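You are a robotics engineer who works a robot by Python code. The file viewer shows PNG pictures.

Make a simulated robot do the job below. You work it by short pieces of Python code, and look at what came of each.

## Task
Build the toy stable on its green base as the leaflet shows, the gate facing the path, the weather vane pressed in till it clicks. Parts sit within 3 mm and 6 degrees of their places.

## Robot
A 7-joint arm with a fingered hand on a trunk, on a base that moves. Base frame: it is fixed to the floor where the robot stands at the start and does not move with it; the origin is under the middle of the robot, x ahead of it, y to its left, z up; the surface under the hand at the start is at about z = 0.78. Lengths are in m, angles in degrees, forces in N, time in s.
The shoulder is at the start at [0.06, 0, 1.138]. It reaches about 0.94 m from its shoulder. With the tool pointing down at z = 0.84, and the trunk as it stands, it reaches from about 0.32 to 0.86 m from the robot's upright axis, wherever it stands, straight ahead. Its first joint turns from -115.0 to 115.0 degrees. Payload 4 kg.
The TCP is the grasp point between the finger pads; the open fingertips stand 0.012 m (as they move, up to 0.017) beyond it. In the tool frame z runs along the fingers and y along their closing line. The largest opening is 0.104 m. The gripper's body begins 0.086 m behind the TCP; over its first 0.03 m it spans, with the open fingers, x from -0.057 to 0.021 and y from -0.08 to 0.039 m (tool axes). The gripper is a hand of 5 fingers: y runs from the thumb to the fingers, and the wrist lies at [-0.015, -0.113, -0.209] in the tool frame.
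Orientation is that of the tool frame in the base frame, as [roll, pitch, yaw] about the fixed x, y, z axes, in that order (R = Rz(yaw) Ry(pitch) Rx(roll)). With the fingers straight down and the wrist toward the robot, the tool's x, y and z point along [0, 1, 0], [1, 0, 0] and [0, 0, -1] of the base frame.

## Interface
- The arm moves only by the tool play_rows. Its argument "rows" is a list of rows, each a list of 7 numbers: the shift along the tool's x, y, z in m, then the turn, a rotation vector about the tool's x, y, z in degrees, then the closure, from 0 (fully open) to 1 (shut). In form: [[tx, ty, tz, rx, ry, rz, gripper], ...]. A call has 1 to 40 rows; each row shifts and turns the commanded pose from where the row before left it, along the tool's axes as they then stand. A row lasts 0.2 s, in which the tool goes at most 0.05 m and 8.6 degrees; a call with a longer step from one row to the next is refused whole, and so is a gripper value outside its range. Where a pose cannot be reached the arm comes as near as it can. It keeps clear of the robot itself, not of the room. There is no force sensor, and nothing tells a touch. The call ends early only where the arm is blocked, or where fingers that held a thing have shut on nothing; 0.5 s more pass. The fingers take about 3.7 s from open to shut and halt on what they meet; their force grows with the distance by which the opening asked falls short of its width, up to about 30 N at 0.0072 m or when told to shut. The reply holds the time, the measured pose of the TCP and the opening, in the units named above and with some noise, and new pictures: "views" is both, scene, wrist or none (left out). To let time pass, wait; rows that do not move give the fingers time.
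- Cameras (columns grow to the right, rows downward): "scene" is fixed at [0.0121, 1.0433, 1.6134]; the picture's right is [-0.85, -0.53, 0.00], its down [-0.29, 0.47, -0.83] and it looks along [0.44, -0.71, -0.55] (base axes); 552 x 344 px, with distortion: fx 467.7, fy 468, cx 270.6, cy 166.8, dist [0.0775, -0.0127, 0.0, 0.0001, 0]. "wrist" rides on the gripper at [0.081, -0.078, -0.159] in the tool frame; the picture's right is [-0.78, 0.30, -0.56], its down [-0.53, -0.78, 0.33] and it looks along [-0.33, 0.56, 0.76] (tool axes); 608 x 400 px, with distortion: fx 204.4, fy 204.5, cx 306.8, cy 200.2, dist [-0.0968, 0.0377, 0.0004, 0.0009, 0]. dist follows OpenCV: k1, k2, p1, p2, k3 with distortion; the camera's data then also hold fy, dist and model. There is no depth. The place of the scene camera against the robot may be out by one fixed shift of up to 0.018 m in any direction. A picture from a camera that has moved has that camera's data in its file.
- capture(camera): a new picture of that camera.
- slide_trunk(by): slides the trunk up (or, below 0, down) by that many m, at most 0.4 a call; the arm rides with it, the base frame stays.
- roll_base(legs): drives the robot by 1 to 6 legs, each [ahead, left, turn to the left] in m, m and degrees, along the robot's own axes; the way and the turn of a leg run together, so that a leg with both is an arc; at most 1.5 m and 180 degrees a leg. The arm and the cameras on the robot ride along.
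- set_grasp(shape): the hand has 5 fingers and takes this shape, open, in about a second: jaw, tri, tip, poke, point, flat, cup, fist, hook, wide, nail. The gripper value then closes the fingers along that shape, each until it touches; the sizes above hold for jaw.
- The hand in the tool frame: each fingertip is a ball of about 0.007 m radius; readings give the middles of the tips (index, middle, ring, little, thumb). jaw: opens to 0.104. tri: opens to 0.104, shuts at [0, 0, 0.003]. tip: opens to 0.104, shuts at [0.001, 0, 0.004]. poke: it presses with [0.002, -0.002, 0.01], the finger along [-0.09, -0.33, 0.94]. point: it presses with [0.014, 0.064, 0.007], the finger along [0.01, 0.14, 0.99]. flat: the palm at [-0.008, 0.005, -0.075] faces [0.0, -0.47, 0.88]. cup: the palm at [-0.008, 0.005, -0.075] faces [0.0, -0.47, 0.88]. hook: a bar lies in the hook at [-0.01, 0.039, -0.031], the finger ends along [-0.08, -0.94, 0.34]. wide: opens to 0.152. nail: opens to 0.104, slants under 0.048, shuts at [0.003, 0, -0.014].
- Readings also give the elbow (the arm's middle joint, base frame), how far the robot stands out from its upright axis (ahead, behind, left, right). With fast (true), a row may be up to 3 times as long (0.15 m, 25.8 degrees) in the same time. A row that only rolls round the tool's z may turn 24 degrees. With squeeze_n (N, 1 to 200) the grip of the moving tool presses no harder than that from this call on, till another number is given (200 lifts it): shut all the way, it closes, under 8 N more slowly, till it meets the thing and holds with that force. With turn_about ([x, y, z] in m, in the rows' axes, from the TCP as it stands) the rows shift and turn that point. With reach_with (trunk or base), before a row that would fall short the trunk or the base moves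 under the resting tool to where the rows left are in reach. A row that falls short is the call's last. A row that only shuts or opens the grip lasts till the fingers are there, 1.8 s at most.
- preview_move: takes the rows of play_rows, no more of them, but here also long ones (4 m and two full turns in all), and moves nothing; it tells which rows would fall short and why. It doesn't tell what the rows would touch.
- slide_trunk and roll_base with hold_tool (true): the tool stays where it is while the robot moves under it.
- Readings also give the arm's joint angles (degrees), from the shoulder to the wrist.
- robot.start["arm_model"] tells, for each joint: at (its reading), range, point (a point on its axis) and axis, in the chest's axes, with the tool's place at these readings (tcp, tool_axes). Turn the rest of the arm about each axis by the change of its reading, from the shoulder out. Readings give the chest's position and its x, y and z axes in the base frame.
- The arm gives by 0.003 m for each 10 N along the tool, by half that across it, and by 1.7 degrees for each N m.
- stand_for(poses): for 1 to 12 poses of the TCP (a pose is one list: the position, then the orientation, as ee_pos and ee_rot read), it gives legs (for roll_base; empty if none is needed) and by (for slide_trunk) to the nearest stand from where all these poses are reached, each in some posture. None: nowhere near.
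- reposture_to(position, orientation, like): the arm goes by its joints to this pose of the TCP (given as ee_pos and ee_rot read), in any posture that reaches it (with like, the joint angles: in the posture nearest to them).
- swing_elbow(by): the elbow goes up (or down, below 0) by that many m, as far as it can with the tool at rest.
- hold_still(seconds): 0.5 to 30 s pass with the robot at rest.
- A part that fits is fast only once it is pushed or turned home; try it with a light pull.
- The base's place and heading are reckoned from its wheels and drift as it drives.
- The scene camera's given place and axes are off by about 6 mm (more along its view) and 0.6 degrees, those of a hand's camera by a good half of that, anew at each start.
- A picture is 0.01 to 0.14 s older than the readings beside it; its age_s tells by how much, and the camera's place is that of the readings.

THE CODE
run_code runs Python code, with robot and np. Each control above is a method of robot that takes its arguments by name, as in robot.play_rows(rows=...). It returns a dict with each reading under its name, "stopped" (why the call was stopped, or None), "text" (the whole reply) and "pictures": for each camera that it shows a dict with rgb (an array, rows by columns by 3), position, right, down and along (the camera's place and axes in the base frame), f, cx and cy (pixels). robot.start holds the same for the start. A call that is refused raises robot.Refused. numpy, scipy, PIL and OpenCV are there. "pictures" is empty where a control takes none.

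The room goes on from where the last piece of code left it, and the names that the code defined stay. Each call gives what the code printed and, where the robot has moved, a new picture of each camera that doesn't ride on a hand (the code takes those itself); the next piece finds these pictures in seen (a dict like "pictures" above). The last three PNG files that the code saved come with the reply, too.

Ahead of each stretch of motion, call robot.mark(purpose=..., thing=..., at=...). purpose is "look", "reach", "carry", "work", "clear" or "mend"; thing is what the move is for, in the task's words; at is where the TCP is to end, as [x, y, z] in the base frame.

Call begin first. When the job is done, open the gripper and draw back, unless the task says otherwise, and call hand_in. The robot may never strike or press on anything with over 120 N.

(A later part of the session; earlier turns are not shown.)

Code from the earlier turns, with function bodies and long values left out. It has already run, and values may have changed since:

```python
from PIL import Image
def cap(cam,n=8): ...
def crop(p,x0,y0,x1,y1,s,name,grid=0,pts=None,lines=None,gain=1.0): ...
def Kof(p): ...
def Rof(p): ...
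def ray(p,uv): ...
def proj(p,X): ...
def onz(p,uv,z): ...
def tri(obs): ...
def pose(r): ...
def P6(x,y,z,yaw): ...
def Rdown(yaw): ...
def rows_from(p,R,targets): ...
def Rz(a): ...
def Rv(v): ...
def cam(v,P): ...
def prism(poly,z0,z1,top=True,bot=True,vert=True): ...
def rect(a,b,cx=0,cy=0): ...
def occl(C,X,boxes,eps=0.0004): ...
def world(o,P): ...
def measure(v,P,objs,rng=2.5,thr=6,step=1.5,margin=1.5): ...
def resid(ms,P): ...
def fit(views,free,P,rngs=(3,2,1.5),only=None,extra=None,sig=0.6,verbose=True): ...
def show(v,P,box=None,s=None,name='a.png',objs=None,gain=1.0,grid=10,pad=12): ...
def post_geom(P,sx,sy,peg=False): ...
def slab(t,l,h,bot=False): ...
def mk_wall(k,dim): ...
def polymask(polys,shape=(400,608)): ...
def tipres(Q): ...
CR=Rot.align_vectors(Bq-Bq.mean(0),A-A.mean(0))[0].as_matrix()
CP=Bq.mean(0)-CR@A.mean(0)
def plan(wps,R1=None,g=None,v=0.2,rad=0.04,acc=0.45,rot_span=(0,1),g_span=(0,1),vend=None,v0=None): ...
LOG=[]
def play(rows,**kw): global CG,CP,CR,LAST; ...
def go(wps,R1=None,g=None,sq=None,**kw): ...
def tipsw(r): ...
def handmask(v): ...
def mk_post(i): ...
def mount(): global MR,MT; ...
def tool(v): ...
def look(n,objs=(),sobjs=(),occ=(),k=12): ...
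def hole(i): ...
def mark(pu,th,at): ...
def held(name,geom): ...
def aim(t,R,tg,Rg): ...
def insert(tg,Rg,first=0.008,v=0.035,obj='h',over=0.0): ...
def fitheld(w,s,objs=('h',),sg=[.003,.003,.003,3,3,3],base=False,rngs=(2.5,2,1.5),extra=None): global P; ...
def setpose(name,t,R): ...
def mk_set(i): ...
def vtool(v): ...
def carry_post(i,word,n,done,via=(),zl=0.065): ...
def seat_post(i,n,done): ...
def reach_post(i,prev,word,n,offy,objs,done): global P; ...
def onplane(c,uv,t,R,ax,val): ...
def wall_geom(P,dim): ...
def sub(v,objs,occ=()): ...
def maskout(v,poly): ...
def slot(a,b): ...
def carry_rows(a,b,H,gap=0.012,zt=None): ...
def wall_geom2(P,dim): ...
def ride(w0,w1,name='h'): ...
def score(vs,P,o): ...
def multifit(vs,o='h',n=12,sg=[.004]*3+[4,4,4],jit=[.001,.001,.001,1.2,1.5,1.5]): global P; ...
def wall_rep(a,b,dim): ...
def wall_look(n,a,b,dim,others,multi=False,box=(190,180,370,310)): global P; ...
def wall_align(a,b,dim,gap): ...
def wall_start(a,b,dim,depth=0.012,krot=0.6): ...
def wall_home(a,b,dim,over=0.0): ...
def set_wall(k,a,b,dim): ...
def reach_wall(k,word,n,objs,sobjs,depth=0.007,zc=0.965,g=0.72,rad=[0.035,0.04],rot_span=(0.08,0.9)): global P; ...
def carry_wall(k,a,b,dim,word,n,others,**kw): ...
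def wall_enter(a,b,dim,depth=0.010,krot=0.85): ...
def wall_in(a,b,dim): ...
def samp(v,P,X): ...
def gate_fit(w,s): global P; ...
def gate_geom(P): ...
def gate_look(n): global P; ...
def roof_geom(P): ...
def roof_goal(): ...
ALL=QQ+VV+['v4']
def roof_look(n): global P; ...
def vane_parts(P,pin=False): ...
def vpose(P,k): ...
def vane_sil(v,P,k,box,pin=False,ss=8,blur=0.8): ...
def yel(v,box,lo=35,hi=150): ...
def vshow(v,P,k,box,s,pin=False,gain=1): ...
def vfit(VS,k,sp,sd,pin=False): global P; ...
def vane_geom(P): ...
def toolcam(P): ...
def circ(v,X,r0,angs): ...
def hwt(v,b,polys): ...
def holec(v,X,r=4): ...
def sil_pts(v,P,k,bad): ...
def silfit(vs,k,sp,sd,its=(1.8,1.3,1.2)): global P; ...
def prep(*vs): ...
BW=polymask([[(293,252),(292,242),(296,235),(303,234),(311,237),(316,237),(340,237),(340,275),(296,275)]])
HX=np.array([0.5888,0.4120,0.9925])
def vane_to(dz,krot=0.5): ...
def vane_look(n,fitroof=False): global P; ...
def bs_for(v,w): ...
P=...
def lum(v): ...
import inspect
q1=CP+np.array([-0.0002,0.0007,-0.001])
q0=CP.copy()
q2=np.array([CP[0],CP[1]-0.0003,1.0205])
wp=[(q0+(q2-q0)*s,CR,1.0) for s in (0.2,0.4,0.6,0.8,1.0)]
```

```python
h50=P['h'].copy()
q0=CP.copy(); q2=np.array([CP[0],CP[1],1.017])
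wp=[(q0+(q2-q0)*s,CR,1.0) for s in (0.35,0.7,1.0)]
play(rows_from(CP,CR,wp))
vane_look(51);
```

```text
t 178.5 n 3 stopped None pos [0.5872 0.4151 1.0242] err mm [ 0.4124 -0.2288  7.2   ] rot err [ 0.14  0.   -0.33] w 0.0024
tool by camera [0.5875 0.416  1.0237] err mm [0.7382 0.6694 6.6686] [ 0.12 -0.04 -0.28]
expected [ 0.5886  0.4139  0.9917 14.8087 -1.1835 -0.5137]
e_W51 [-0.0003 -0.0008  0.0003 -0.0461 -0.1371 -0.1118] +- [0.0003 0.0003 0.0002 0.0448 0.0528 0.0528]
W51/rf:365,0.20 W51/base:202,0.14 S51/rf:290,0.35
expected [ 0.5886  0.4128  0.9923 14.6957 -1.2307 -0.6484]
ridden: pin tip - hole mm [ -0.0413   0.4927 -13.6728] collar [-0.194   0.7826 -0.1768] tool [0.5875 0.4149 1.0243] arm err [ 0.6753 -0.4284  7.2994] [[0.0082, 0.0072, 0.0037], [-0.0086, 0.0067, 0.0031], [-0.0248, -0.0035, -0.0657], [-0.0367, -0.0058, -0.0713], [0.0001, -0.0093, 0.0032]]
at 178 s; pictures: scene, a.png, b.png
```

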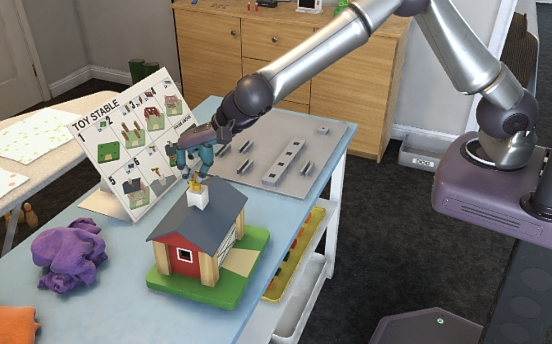

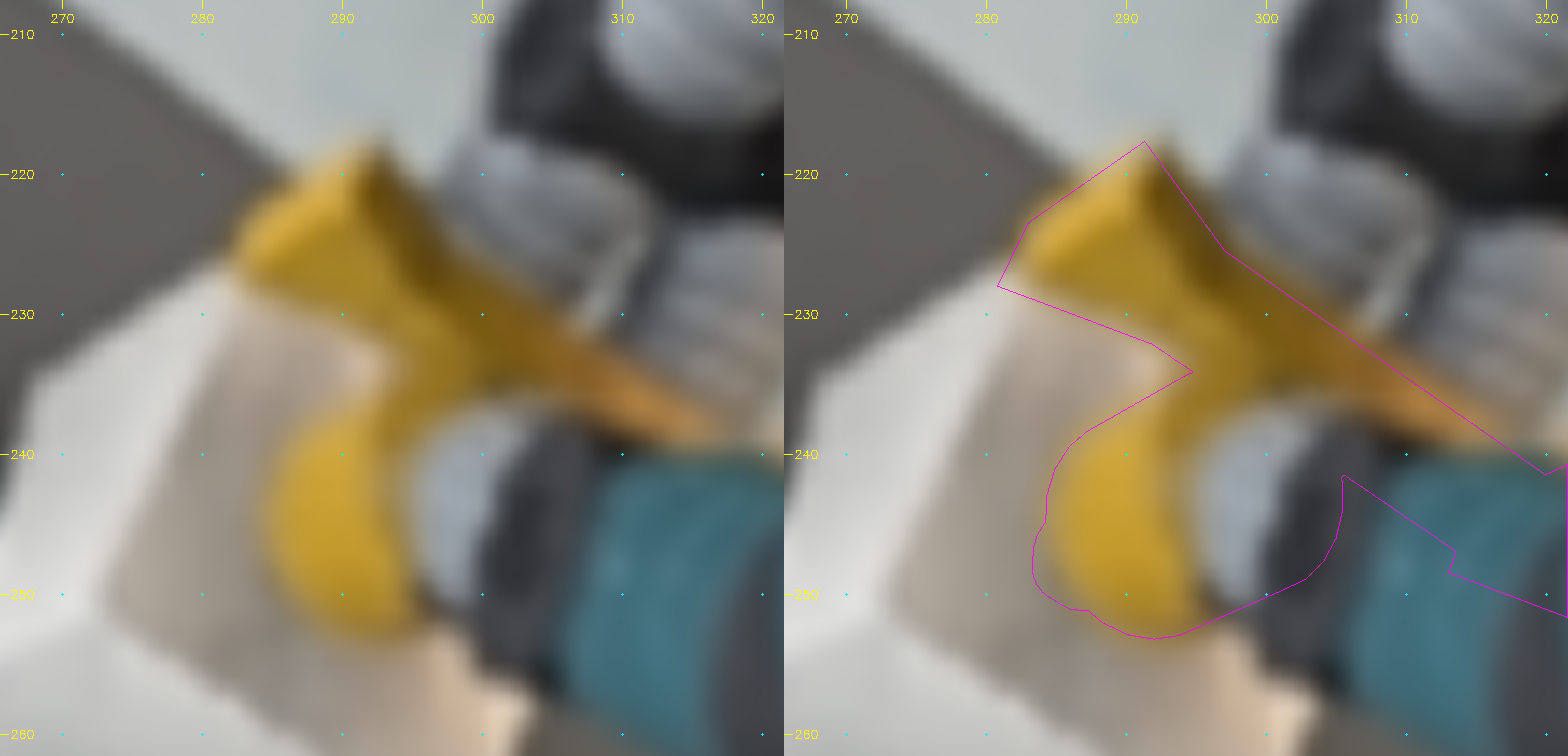

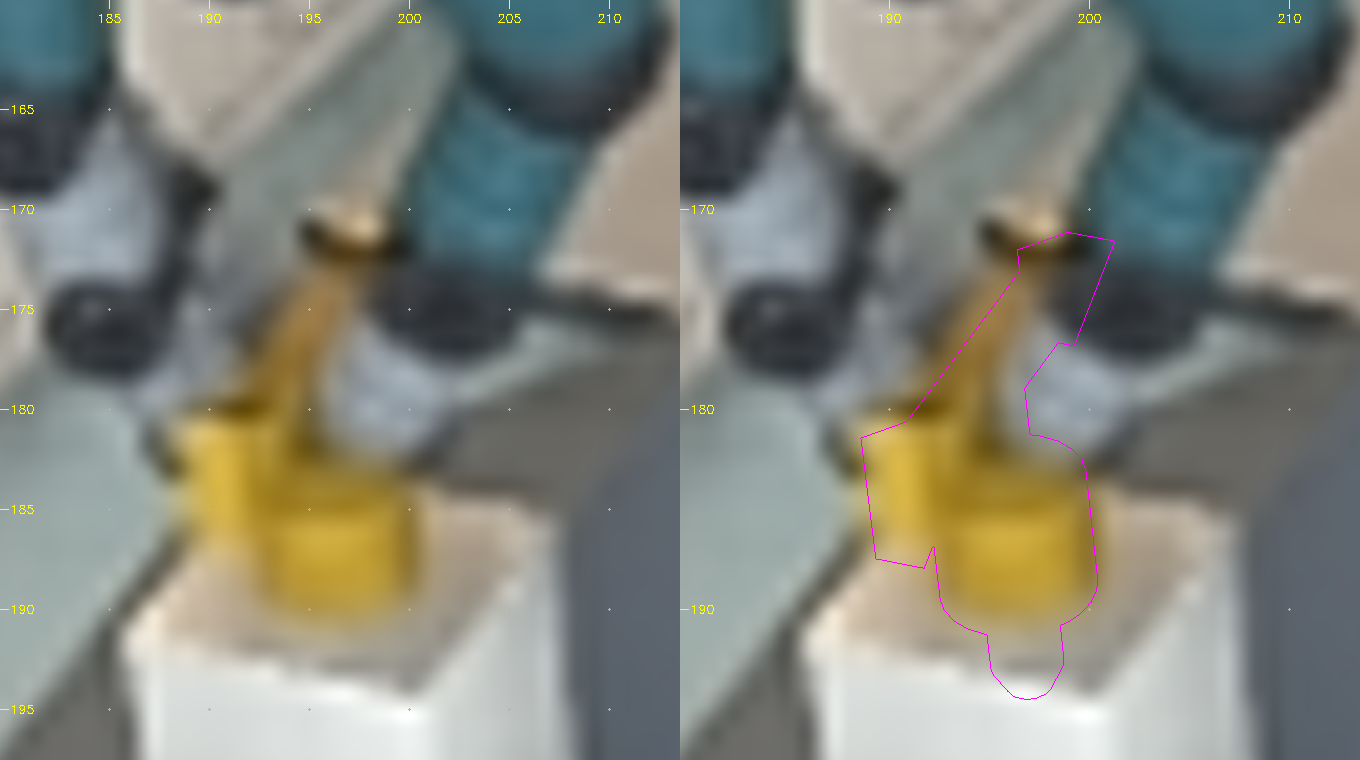

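```python
for W,S in [(W49,S49),(W50,S50),(W51,S51)]:
    if W is W49: P['h']=np.array([0.5884,0.4128,0.999,14.68,-1.39,-0.42])
    else: P['h']=h50.copy()
    silfit([(W,BW),(S,bs_for(S,W))],'h',[.002,.002,.002,3,3,3],[0]*12)
    t,R=vpose(P,'h'); print(W['name'],'collar-hole',1000*(t-HX))
b=(266,208,322,262);bs=(180,165,214,198)
Image.fromarray(np.hstack([crop(W51,*b,14,None,10),vshow(W51,P,'h',b,14,False)])).save('a.png');Image.fromarray(np.hstack([crop(S51,*bs,20,None,5),vshow(S51,P,'h',bs,20,False)])).save('b.png')
print([ (np.round(c[2],4),np.round(pose(r)[0][2],4),r['time']) for c,_,r in LOG[-16:]])
print(LAST['text'])
```

```text
[ 0.5881  0.4124  0.999  13.876  -2.4434  0.5841] [0.0086 0.0148 0.003  0.0301 0.003  0.0254 0.0028 0.008  0.0059 0.012  0.004  0.0135] [86, 25] 8.6 +- [0.0004 0.0003 0.0006 0.6818 0.5049 0.7701]
W49 collar-hole [-0.6514  0.3955  6.5286]
[ 0.5876  0.4126  0.9943 14.3907 -1.5227  0.867 ] [0.0086 0.0148 0.003  0.0301 0.003  0.0254 0.0028 0.008  0.0059 0.012  0.004  0.0135] [86, 30] 8.4 +- [0.0004 0.0003 0.0007 0.7179 0.5287 0.79  ]
W50 collar-hole [-1.1503  0.6214  1.7519]
[ 0.5878  0.4126  0.9943 13.8186 -2.2003  0.1513] [0.0086 0.0148 0.003  0.0301 0.003  0.0254 0.0028 0.008  0.0059 0.012  0.004  0.0135] [85, 29] 8.9 +- [0.0004 0.0003 0.0006 0.7085 0.5455 0.7829]
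W51 collar-hole [-1.0128  0.5619  1.7661]
[(np.float64(0.974), np.float64(0.9749), 151.0), (np.float64(0.9727), np.float64(0.9748), 151.4), (np.float64(0.9727), np.float64(0.972), 153.1), (np.float64(0.8591), np.float64(0.8568), 158.5), (np.float64(0.8409), np.float64(0.8398), 159.9), (np.float64(0.8409), np.float64(0.8399), 161.8), (np.float64(0.8759), np.float64(0.8755), 163.5), (np.float64(1.0486), np.float64(1.0479), 169.2), (np.float64(1.0412), np.float64(1.0405), 170.5), (np.float64(1.0307), np.float64(1.0384), 171.8), (np.float64(1.0402), np.float64(1.0404), 172.9), (np.float64(1.0416), np.float64(1.0423), 173.7), (np.float64(1.0364), np.float64(1.0361), 175.2), (np.float64(1.0284), np.float64(1.0298), 176.5), (np.float64(1.0205), np.float64(1.0247), 177.8), (np.float64(1.017), np.float64(1.0242), 178.5)]
time: 178.5
ee_pos: [0.5872, 0.4151, 1.0242]
ee_rot: [175.2, -0.2, 109.3]
width: 0.0024
shape: tri
fingertips: [[0.0082, 0.0072, 0.0037], [-0.0086, 0.0067, 0.0031], [-0.0248, -0.0035, -0.0657], [-0.0367, -0.0058, -0.0713], [0.0001, -0.0093, 0.0032]]
joint angles: [-28.6, 44.3, 21.6, 77.0, -60.4, 32.4, 64.5]
elbow: [0.2726, 0.1128, 1.3868]
joints allow a turn about the tool's z of: [90.0, -110.0]
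trunk travel left (down, up): [-0.718, 0.272]
robot x, y, heading: [-0.0006, -0.0004, -0.2]
stands out: [0.636, 0.276, 0.448, 0.277]
chest position: [0.007, -0.0057, 1.1386]
chest axes: [[1.0, 0.0, -0.006], [0.0001, 1.0, 0.0043], [0.006, -0.0043, 1.0]]
at 178 s; pictures: a.png, b.png
```

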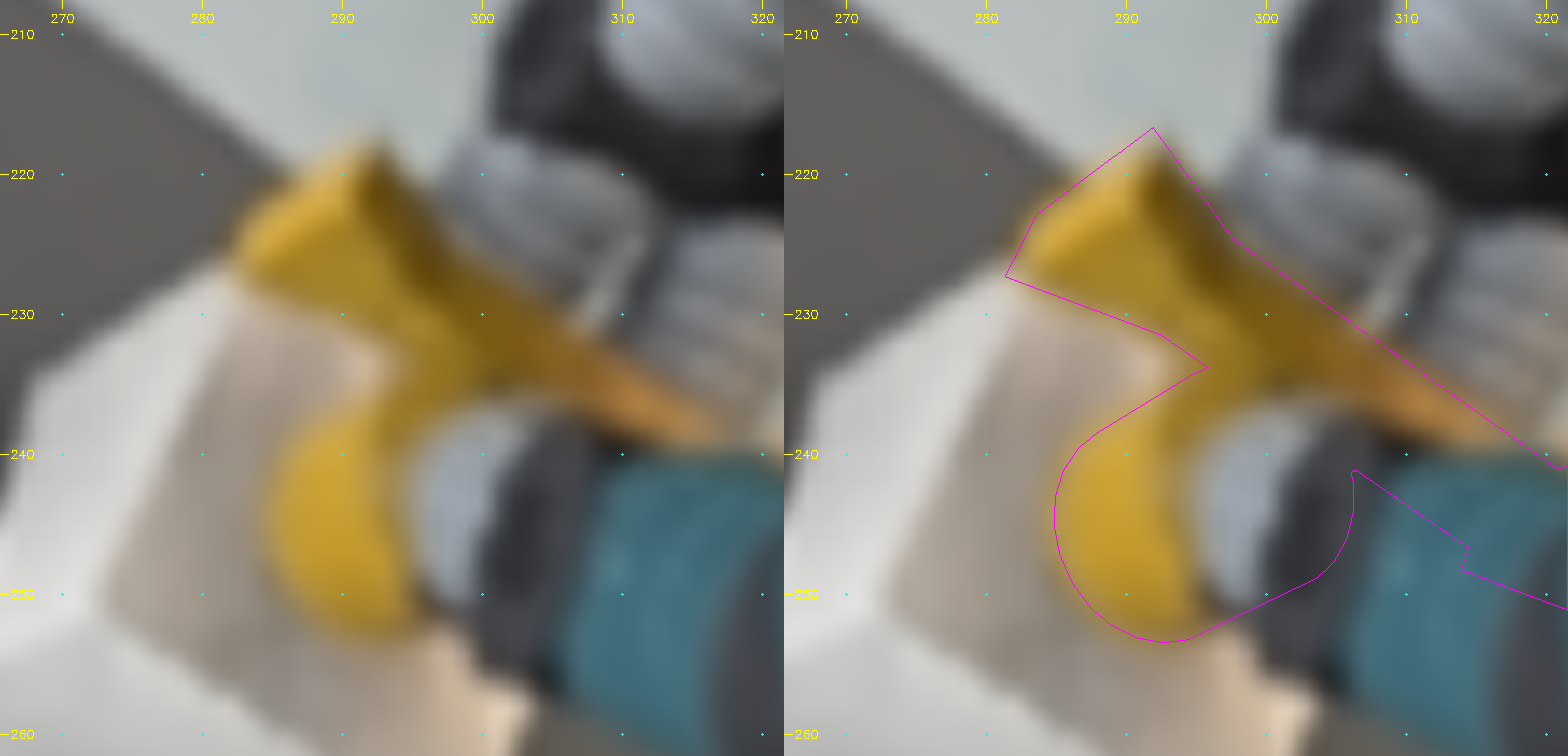

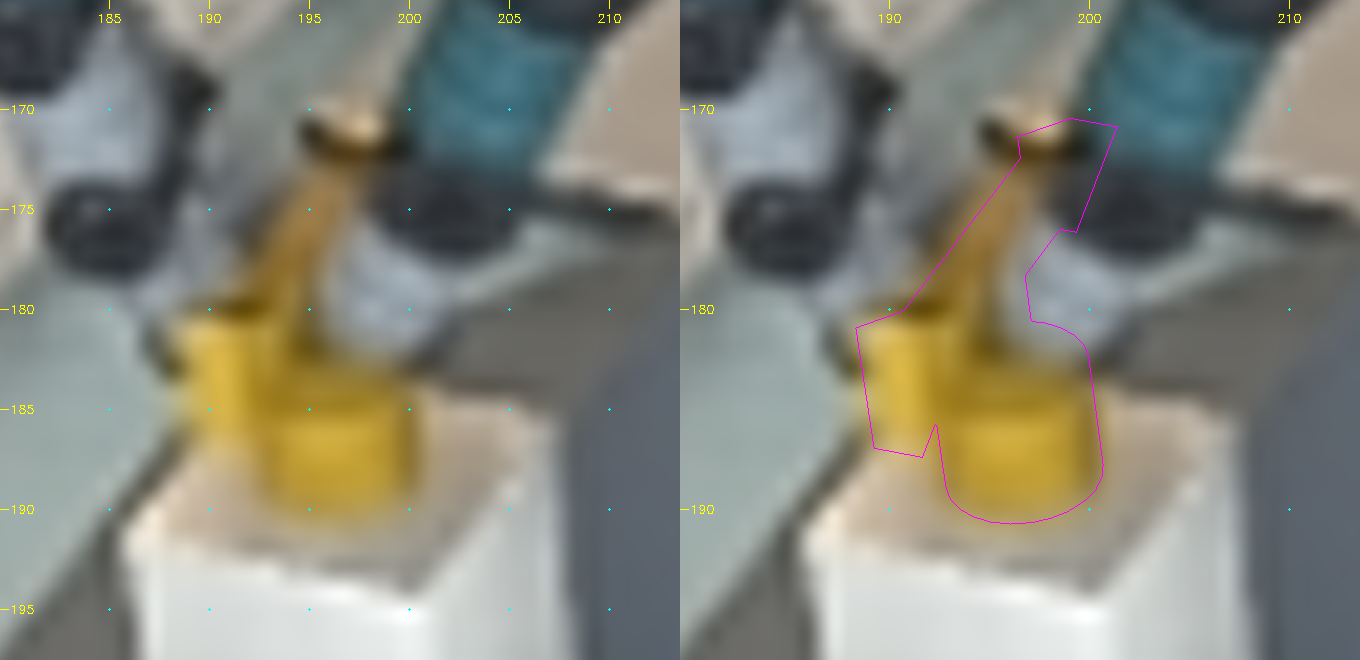

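```python
hfree=P['h'].copy()
P['h'][:2]=HX[:2]; P['h'][2]=HX[2]+0.0005
silfit([(W51,BW),(S51,bs_for(S51,W51))],'h',[.0001,.0001,.002,3,3,3],[0]*12)
print('gap with the pin on the hole axis',1000*(P['h'][:3]-HX))
rf0=P['rf'].copy()
q0=CP.copy(); q2=np.array([CP[0],CP[1],1.0270])
mark('work','weather vane',q2)
wp=[(q0+(q2-q0)*s,CR,1.0) for s in (0.3,0.6,0.82,1.0)]
play(rows_from(CP,CR,wp))
vane_look(52,fitroof=True); print('roof change',1000*(P['rf']-rf0)[:3],(P['rf']-rf0)[3:])
```

```text
[ 0.5888  0.412   0.9932 13.5738 -2.8158 -0.011 ] [0.0086 0.0148 0.003  0.0301 0.003  0.0254 0.0028 0.008  0.0059 0.012  0.004  0.0135] [84, 29] 11.8 +- [0.0001 0.0001 0.0005 0.6863 0.4068 0.7728]
gap with the pin on the hole axis [-0.0256  0.0215  0.6652]
t 180.0 n 4 stopped None pos [0.5871 0.4151 1.025 ] err mm [ 0.3124 -0.2288 -2.    ] rot err [-0.12  0.12 -0.33] w 0.0027
tool by camera [0.5858 0.4155 1.0263] err mm [-1.0132  0.162  -0.669 ] [ 0.06  0.24 -0.32]
expected [ 0.5868  0.4126  0.9952 13.6641 -2.8217  0.4048]
e_W52 [ 0.0006 -0.0006 -0.0004 -0.1872 -0.1454 -0.0663] +- [0.0005 0.0005 0.0002 0.0694 0.0786 0.0649]
rf [ 0.5882  0.4118  0.9927 13.6393  0.0655 -0.1824] +- [0.0003 0.0002 0.0003 0.0996 0.0894 0.1221]
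W52/rf:368,0.20 W52/base:201,0.13 S52/rf:286,0.31
expected [ 0.5879  0.4112  0.9952 13.5935 -3.0085  0.2629]
ridden: pin tip - hole mm [ -1.0031  -1.4623 -10.7635] collar [-0.9411 -0.7538  2.7177] tool [0.5867 0.4142 1.0263] arm err [-0.0658 -1.1082 -0.677 ] [[0.0082, 0.0072, 0.0037], [-0.0089, 0.0075, 0.0038], [-0.0248, -0.0035, -0.0657], [-0.0367, -0.0058, -0.0713], [0.0001, -0.0093, 0.0032]]
roof change [-0.5384  0.0774  0.2714] [ 0.1777 -0.0063 -0.0518]
at 180 s; pictures: scene, a.png, b.png
```

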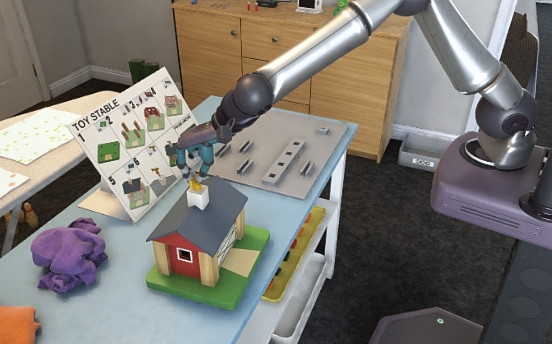

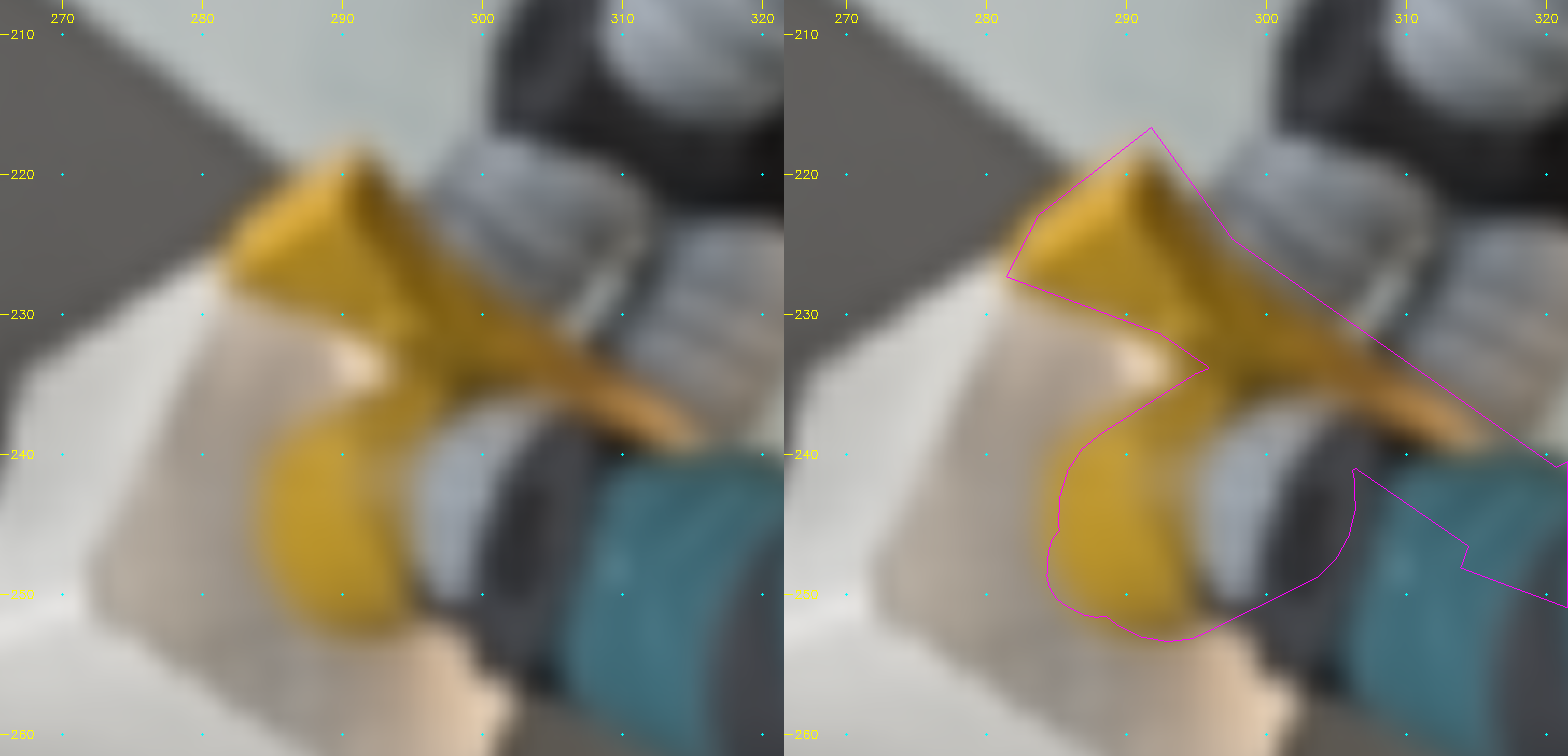

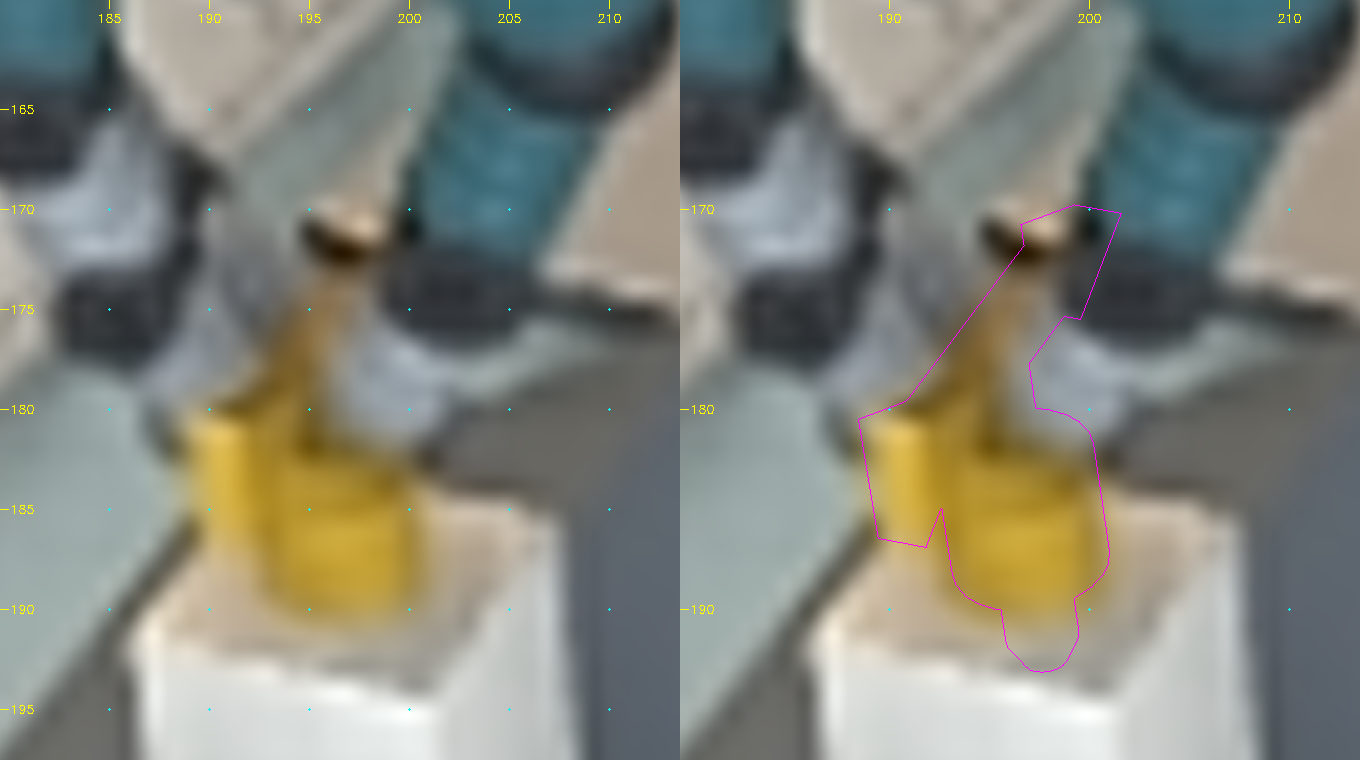

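```python
q0=CP.copy(); q2=np.array([CP[0]+0.0002,CP[1],1.0283])
wp=[(q0+(q2-q0)*s,CR,1.0) for s in (0.5,1.0)]
play(rows_from(CP,CR,wp))
vane_look(53,fitroof=True); print('roof change',1000*(P['rf']-rf0)[:3],(P['rf']-rf0)[3:])
hx=HX+(P['rf']-rf0)[:3]
P['h'][:3]=hx+[0,0,0.0007]
silfit([(W53,BW),(S53,bs_for(S53,W53))],'h',[.0001,.0001,.002,3,3,3],[0]*12)
print('gap with the pin on the hole axis',1000*(P['h'][:3]-hx))
b=(262,208,318,266)
Image.fromarray(np.hstack([crop(w,*b,9,None,10) for w in (W51,W52,W53)])).save('a.png')
Image.fromarray(np.hstack([crop(w,*bs,15,None,5) for w in (S51,S52,S53)])).save('b.png')
```

```text
t 180.7 n 2 stopped None pos [0.5873 0.4155 1.0278] err mm [ 0.3124  0.1712 -0.5   ] rot err [ 0.01  0.06 -0.23] w 0.0027
tool by camera [0.5866 0.416  1.0288] err mm [-0.4044  0.674   0.5365] [-0.07  0.23 -0.22]
expected [ 0.5876  0.4131  0.9977 13.7562 -2.9576  0.3928]
e_W53 [-0.0001 -0.0006 -0.0008 -0.0621 -0.0963 -0.1107] +- [0.0005 0.0005 0.0002 0.069  0.078  0.0667]
rf [ 0.5882  0.4125  0.9947 13.8558 -0.1211 -0.3649] +- [0.0003 0.0002 0.0003 0.1011 0.0897 0.1197]
W53/rf:369,0.20 W53/base:198,0.15 S53/rf:288,0.29
expected [ 0.5878  0.4121  0.9972 13.6428 -3.019   0.3024]
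ridden: pin tip - hole mm [-1.1003 -0.6451 -8.7753] collar [-1.0291  0.0659  4.7058] tool [0.5867 0.415  1.0283] arm err [-0.3196 -0.2917 -0.0052] [[0.0082, 0.0072, 0.0037], [-0.0089, 0.0075, 0.0038], [-0.0248, -0.0035, -0.0657], [-0.0367, -0.0058, -0.0713], [0.0001, -0.0093, 0.0032]]
roof change [-0.542   0.8189  2.269 ] [ 0.3941 -0.1928 -0.2344]
[ 0.5882  0.4128  0.995  14.6231 -1.6171  0.2465] [0.0086 0.0148 0.003  0.0301 0.003  0.0254 0.0028 0.008  0.0059 0.012  0.004  0.0135] [81, 32] 8.6 +- [0.0001 0.0001 0.0004 0.6495 0.3831 0.6909]
gap with the pin on the hole axis [-0.0489 -0.0336  0.2634]
at 181 s; pictures: scene, a.png, b.png
```

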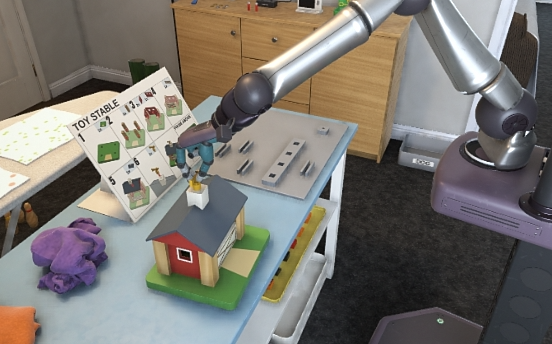

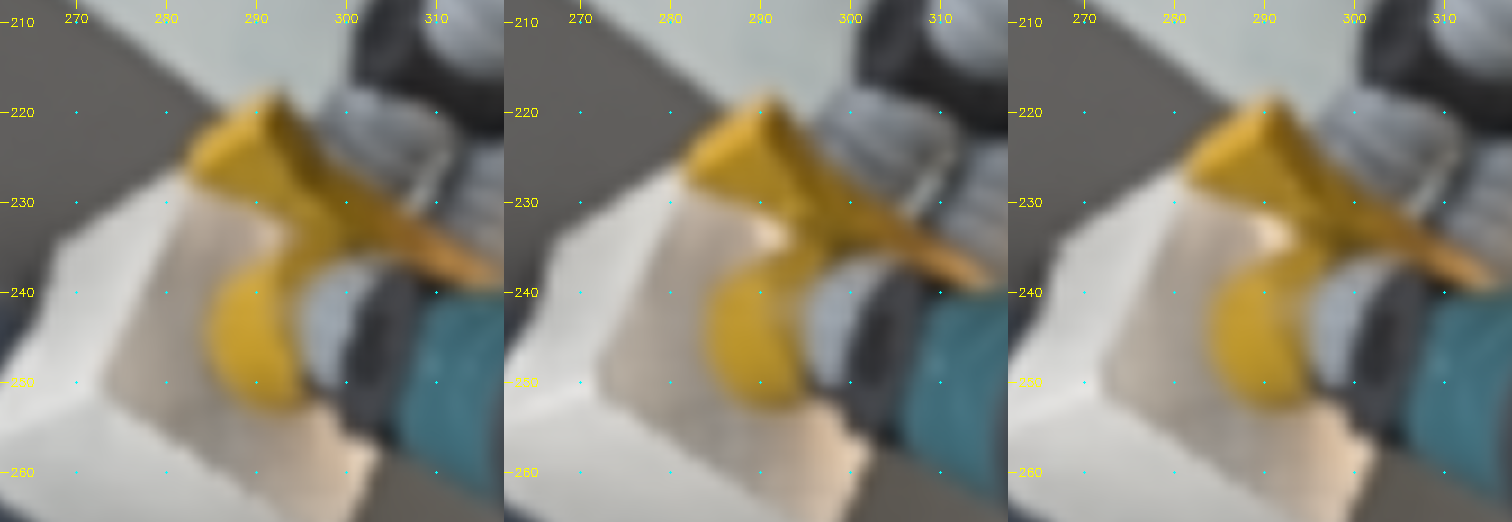

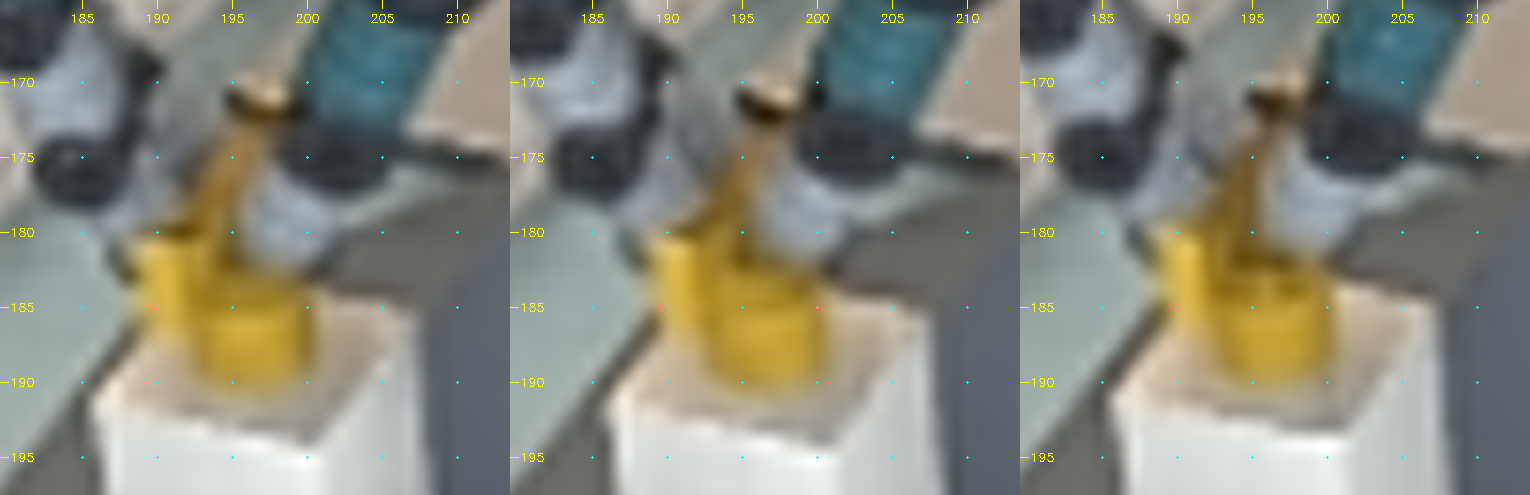

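```python
q0=CP.copy(); q2=np.array([CP[0]+0.0002,CP[1]-0.0003,1.0243])
mark('work','weather vane',q2)
wp=[(q0+(q2-q0)*s,CR,1.0) for s in (0.35,0.7,1.0)]
play(rows_from(CP,CR,wp))
P['rf']=rf0.copy()
vane_look(54,fitroof=True); print('roof change',1000*(P['rf']-rf0)[:3],(P['rf']-rf0)[3:])
```

```text
t 182.3 n 3 stopped None pos [0.5866 0.4152 1.0254] err mm [-0.5876  0.1712  1.1   ] rot err [ 0.01  0.06 -0.33] w 0.0024
tool by camera [0.586  0.4145 1.0258] err mm [-1.1631 -0.4852  1.5146] [ 0.06  0.08 -0.19]
expected [ 0.5876  0.4124  0.9925 14.7746 -1.4245  0.1891]
e_W54 [ 0.0004  0.0005 -0.0005 -0.0917 -0.136  -0.0511] +- [0.0005 0.0005 0.0002 0.07   0.0789 0.0669]
rf [ 0.5884  0.4121  0.9928 13.8233  0.1688  0.0028] +- [0.0003 0.0002 0.0003 0.1021 0.0909 0.1252]
W54/rf:368,0.21 W54/base:197,0.15 S54/rf:286,0.30
expected [ 0.5884  0.4125  0.9924 14.7216 -1.5161  0.0545]
ridden: pin tip - hole mm [ -0.4293   0.1557 -13.5491] collar [-0.4165  0.5128 -0.0538] tool [0.5867 0.4147 1.0257] arm err [-0.4485 -0.3181  1.3965] [[0.0082, 0.0072, 0.0037], [-0.0089, 0.0075, 0.0038], [-0.0248, -0.0035, -0.0657], [-0.0367, -0.0058, -0.0713], [0.0001, -0.0093, 0.0032]]
roof change [-0.387   0.4129  0.4245] [0.3617 0.097  0.1333]
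at 182 s; pictures: scene, a.png, b.png
```

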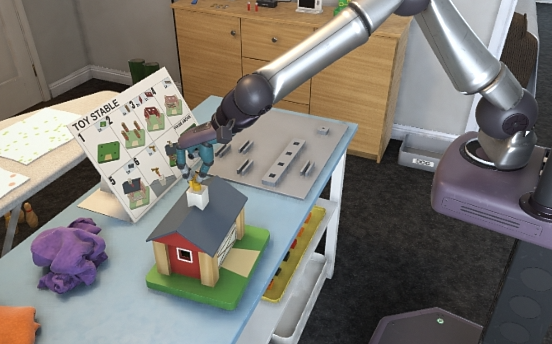

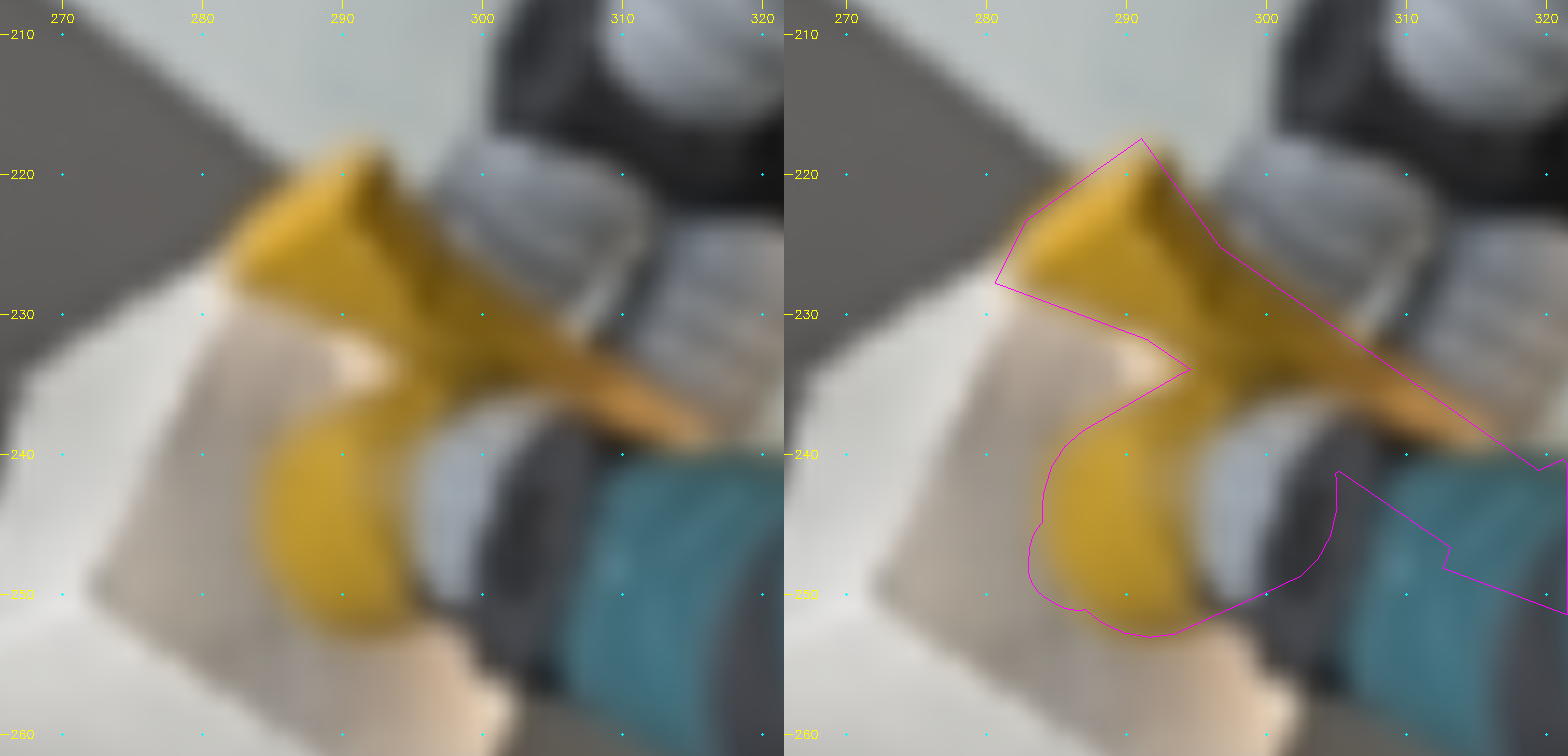

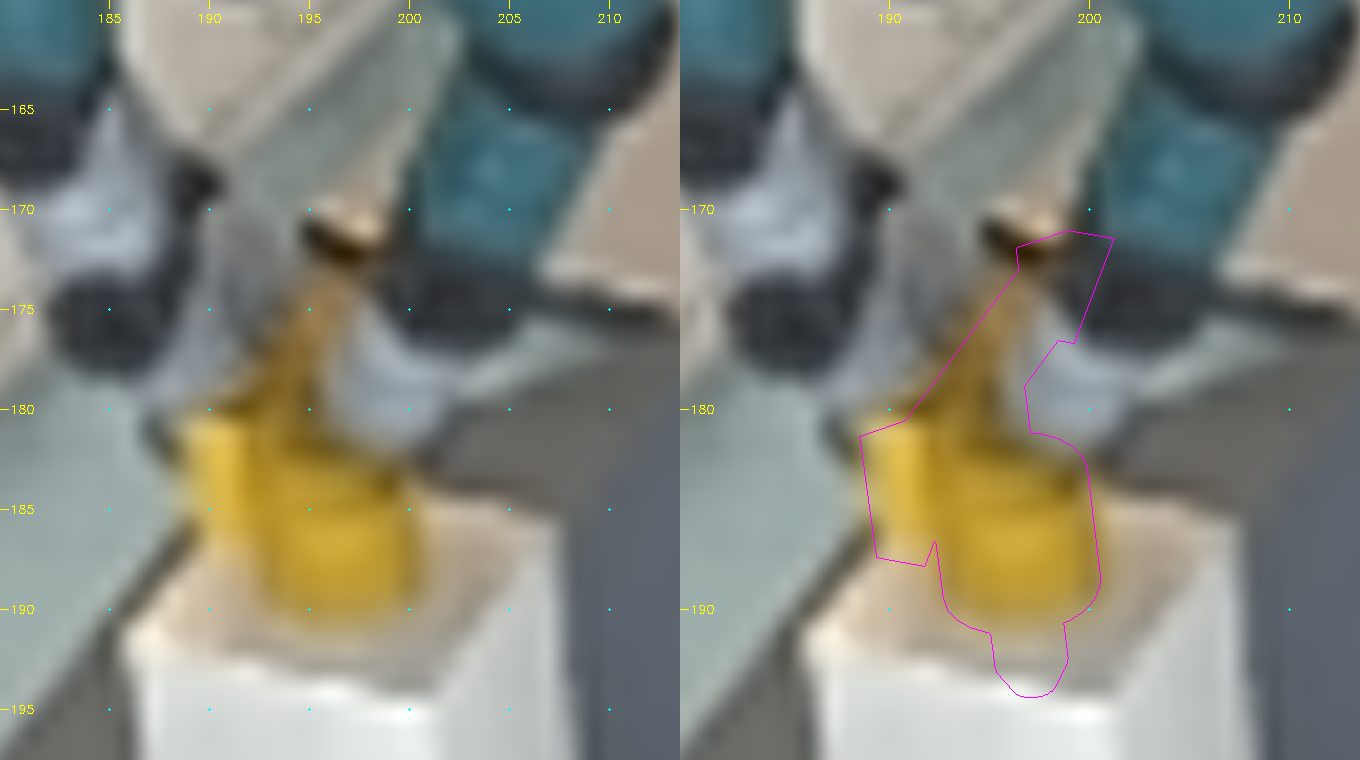

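```python
end=np.array([0.42,0.29,1.09])
mark('clear','weather vane',end)
play([[0,0,0,0,0,0,0.72]])
if LAST['width']>0.02:
    rows,_=plan([CP+[0,0,0.07],end],None,0.0,v=0.18,rad=0.035,g_span=(0.0,0.9))
    pv=robot.preview_move(rows=rows); print(pv['text'][:300])
```

```text
t 183.9 n 1 stopped None pos [0.5871 0.4143 1.0219] err mm [-0.0876 -0.7288 -2.4   ] rot err [-0.12  0.12 -0.23] w 0.0303
every row is in reach
fingertips at the last pose, as now bent (base frame): [[0.438, 0.305, 1.088], [0.444, 0.288, 1.088], [0.418, 0.262, 1.145], [0.42, 0.25, 1.151], [0.399, 0.282, 1.085]]
at 184 s; pictures: scene
```

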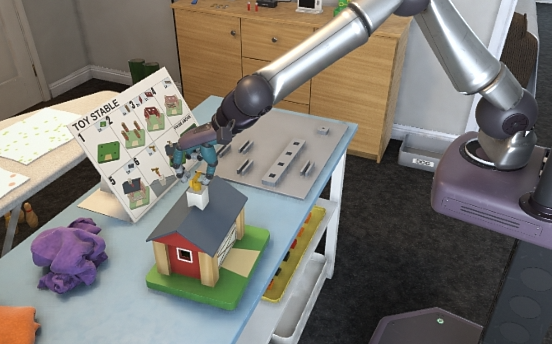

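```python
play(rows)
w,s=look(55,['rf','base','h']+ALL,['rf','base','h']+ALL,k=16); prep(w,s)
u8=lambda a:np.clip(a,0,255).astype(np.uint8)
Image.fromarray(u8(w['rgb'])).resize((1520,1000),Image.LANCZOS).save('a.png')
Image.fromarray(u8(s['rgb'])).resize((1656,1032),Image.LANCZOS).save('b.png')
print(ALL,{k:P[k] for k in ALL if k in P}); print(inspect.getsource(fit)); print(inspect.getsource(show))
```

```text
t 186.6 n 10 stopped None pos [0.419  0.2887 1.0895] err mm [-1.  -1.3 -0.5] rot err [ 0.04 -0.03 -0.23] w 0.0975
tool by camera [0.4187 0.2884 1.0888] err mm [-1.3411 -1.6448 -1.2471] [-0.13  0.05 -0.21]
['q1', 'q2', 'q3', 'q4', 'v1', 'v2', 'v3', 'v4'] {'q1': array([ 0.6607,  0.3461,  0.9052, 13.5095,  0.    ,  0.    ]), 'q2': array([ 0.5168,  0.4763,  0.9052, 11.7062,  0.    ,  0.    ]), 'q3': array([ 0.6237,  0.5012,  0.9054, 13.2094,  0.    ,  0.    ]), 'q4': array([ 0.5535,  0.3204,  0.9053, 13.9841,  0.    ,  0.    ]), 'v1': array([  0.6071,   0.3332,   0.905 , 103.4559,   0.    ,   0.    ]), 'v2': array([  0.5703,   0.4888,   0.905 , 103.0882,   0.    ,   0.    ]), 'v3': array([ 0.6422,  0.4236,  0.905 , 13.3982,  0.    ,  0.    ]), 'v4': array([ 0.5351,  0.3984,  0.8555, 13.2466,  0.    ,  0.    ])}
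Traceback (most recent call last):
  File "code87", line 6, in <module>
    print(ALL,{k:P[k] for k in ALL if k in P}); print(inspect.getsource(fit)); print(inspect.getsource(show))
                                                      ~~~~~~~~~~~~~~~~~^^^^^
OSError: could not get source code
at 190 s; pictures: scene, a.png, b.png
```

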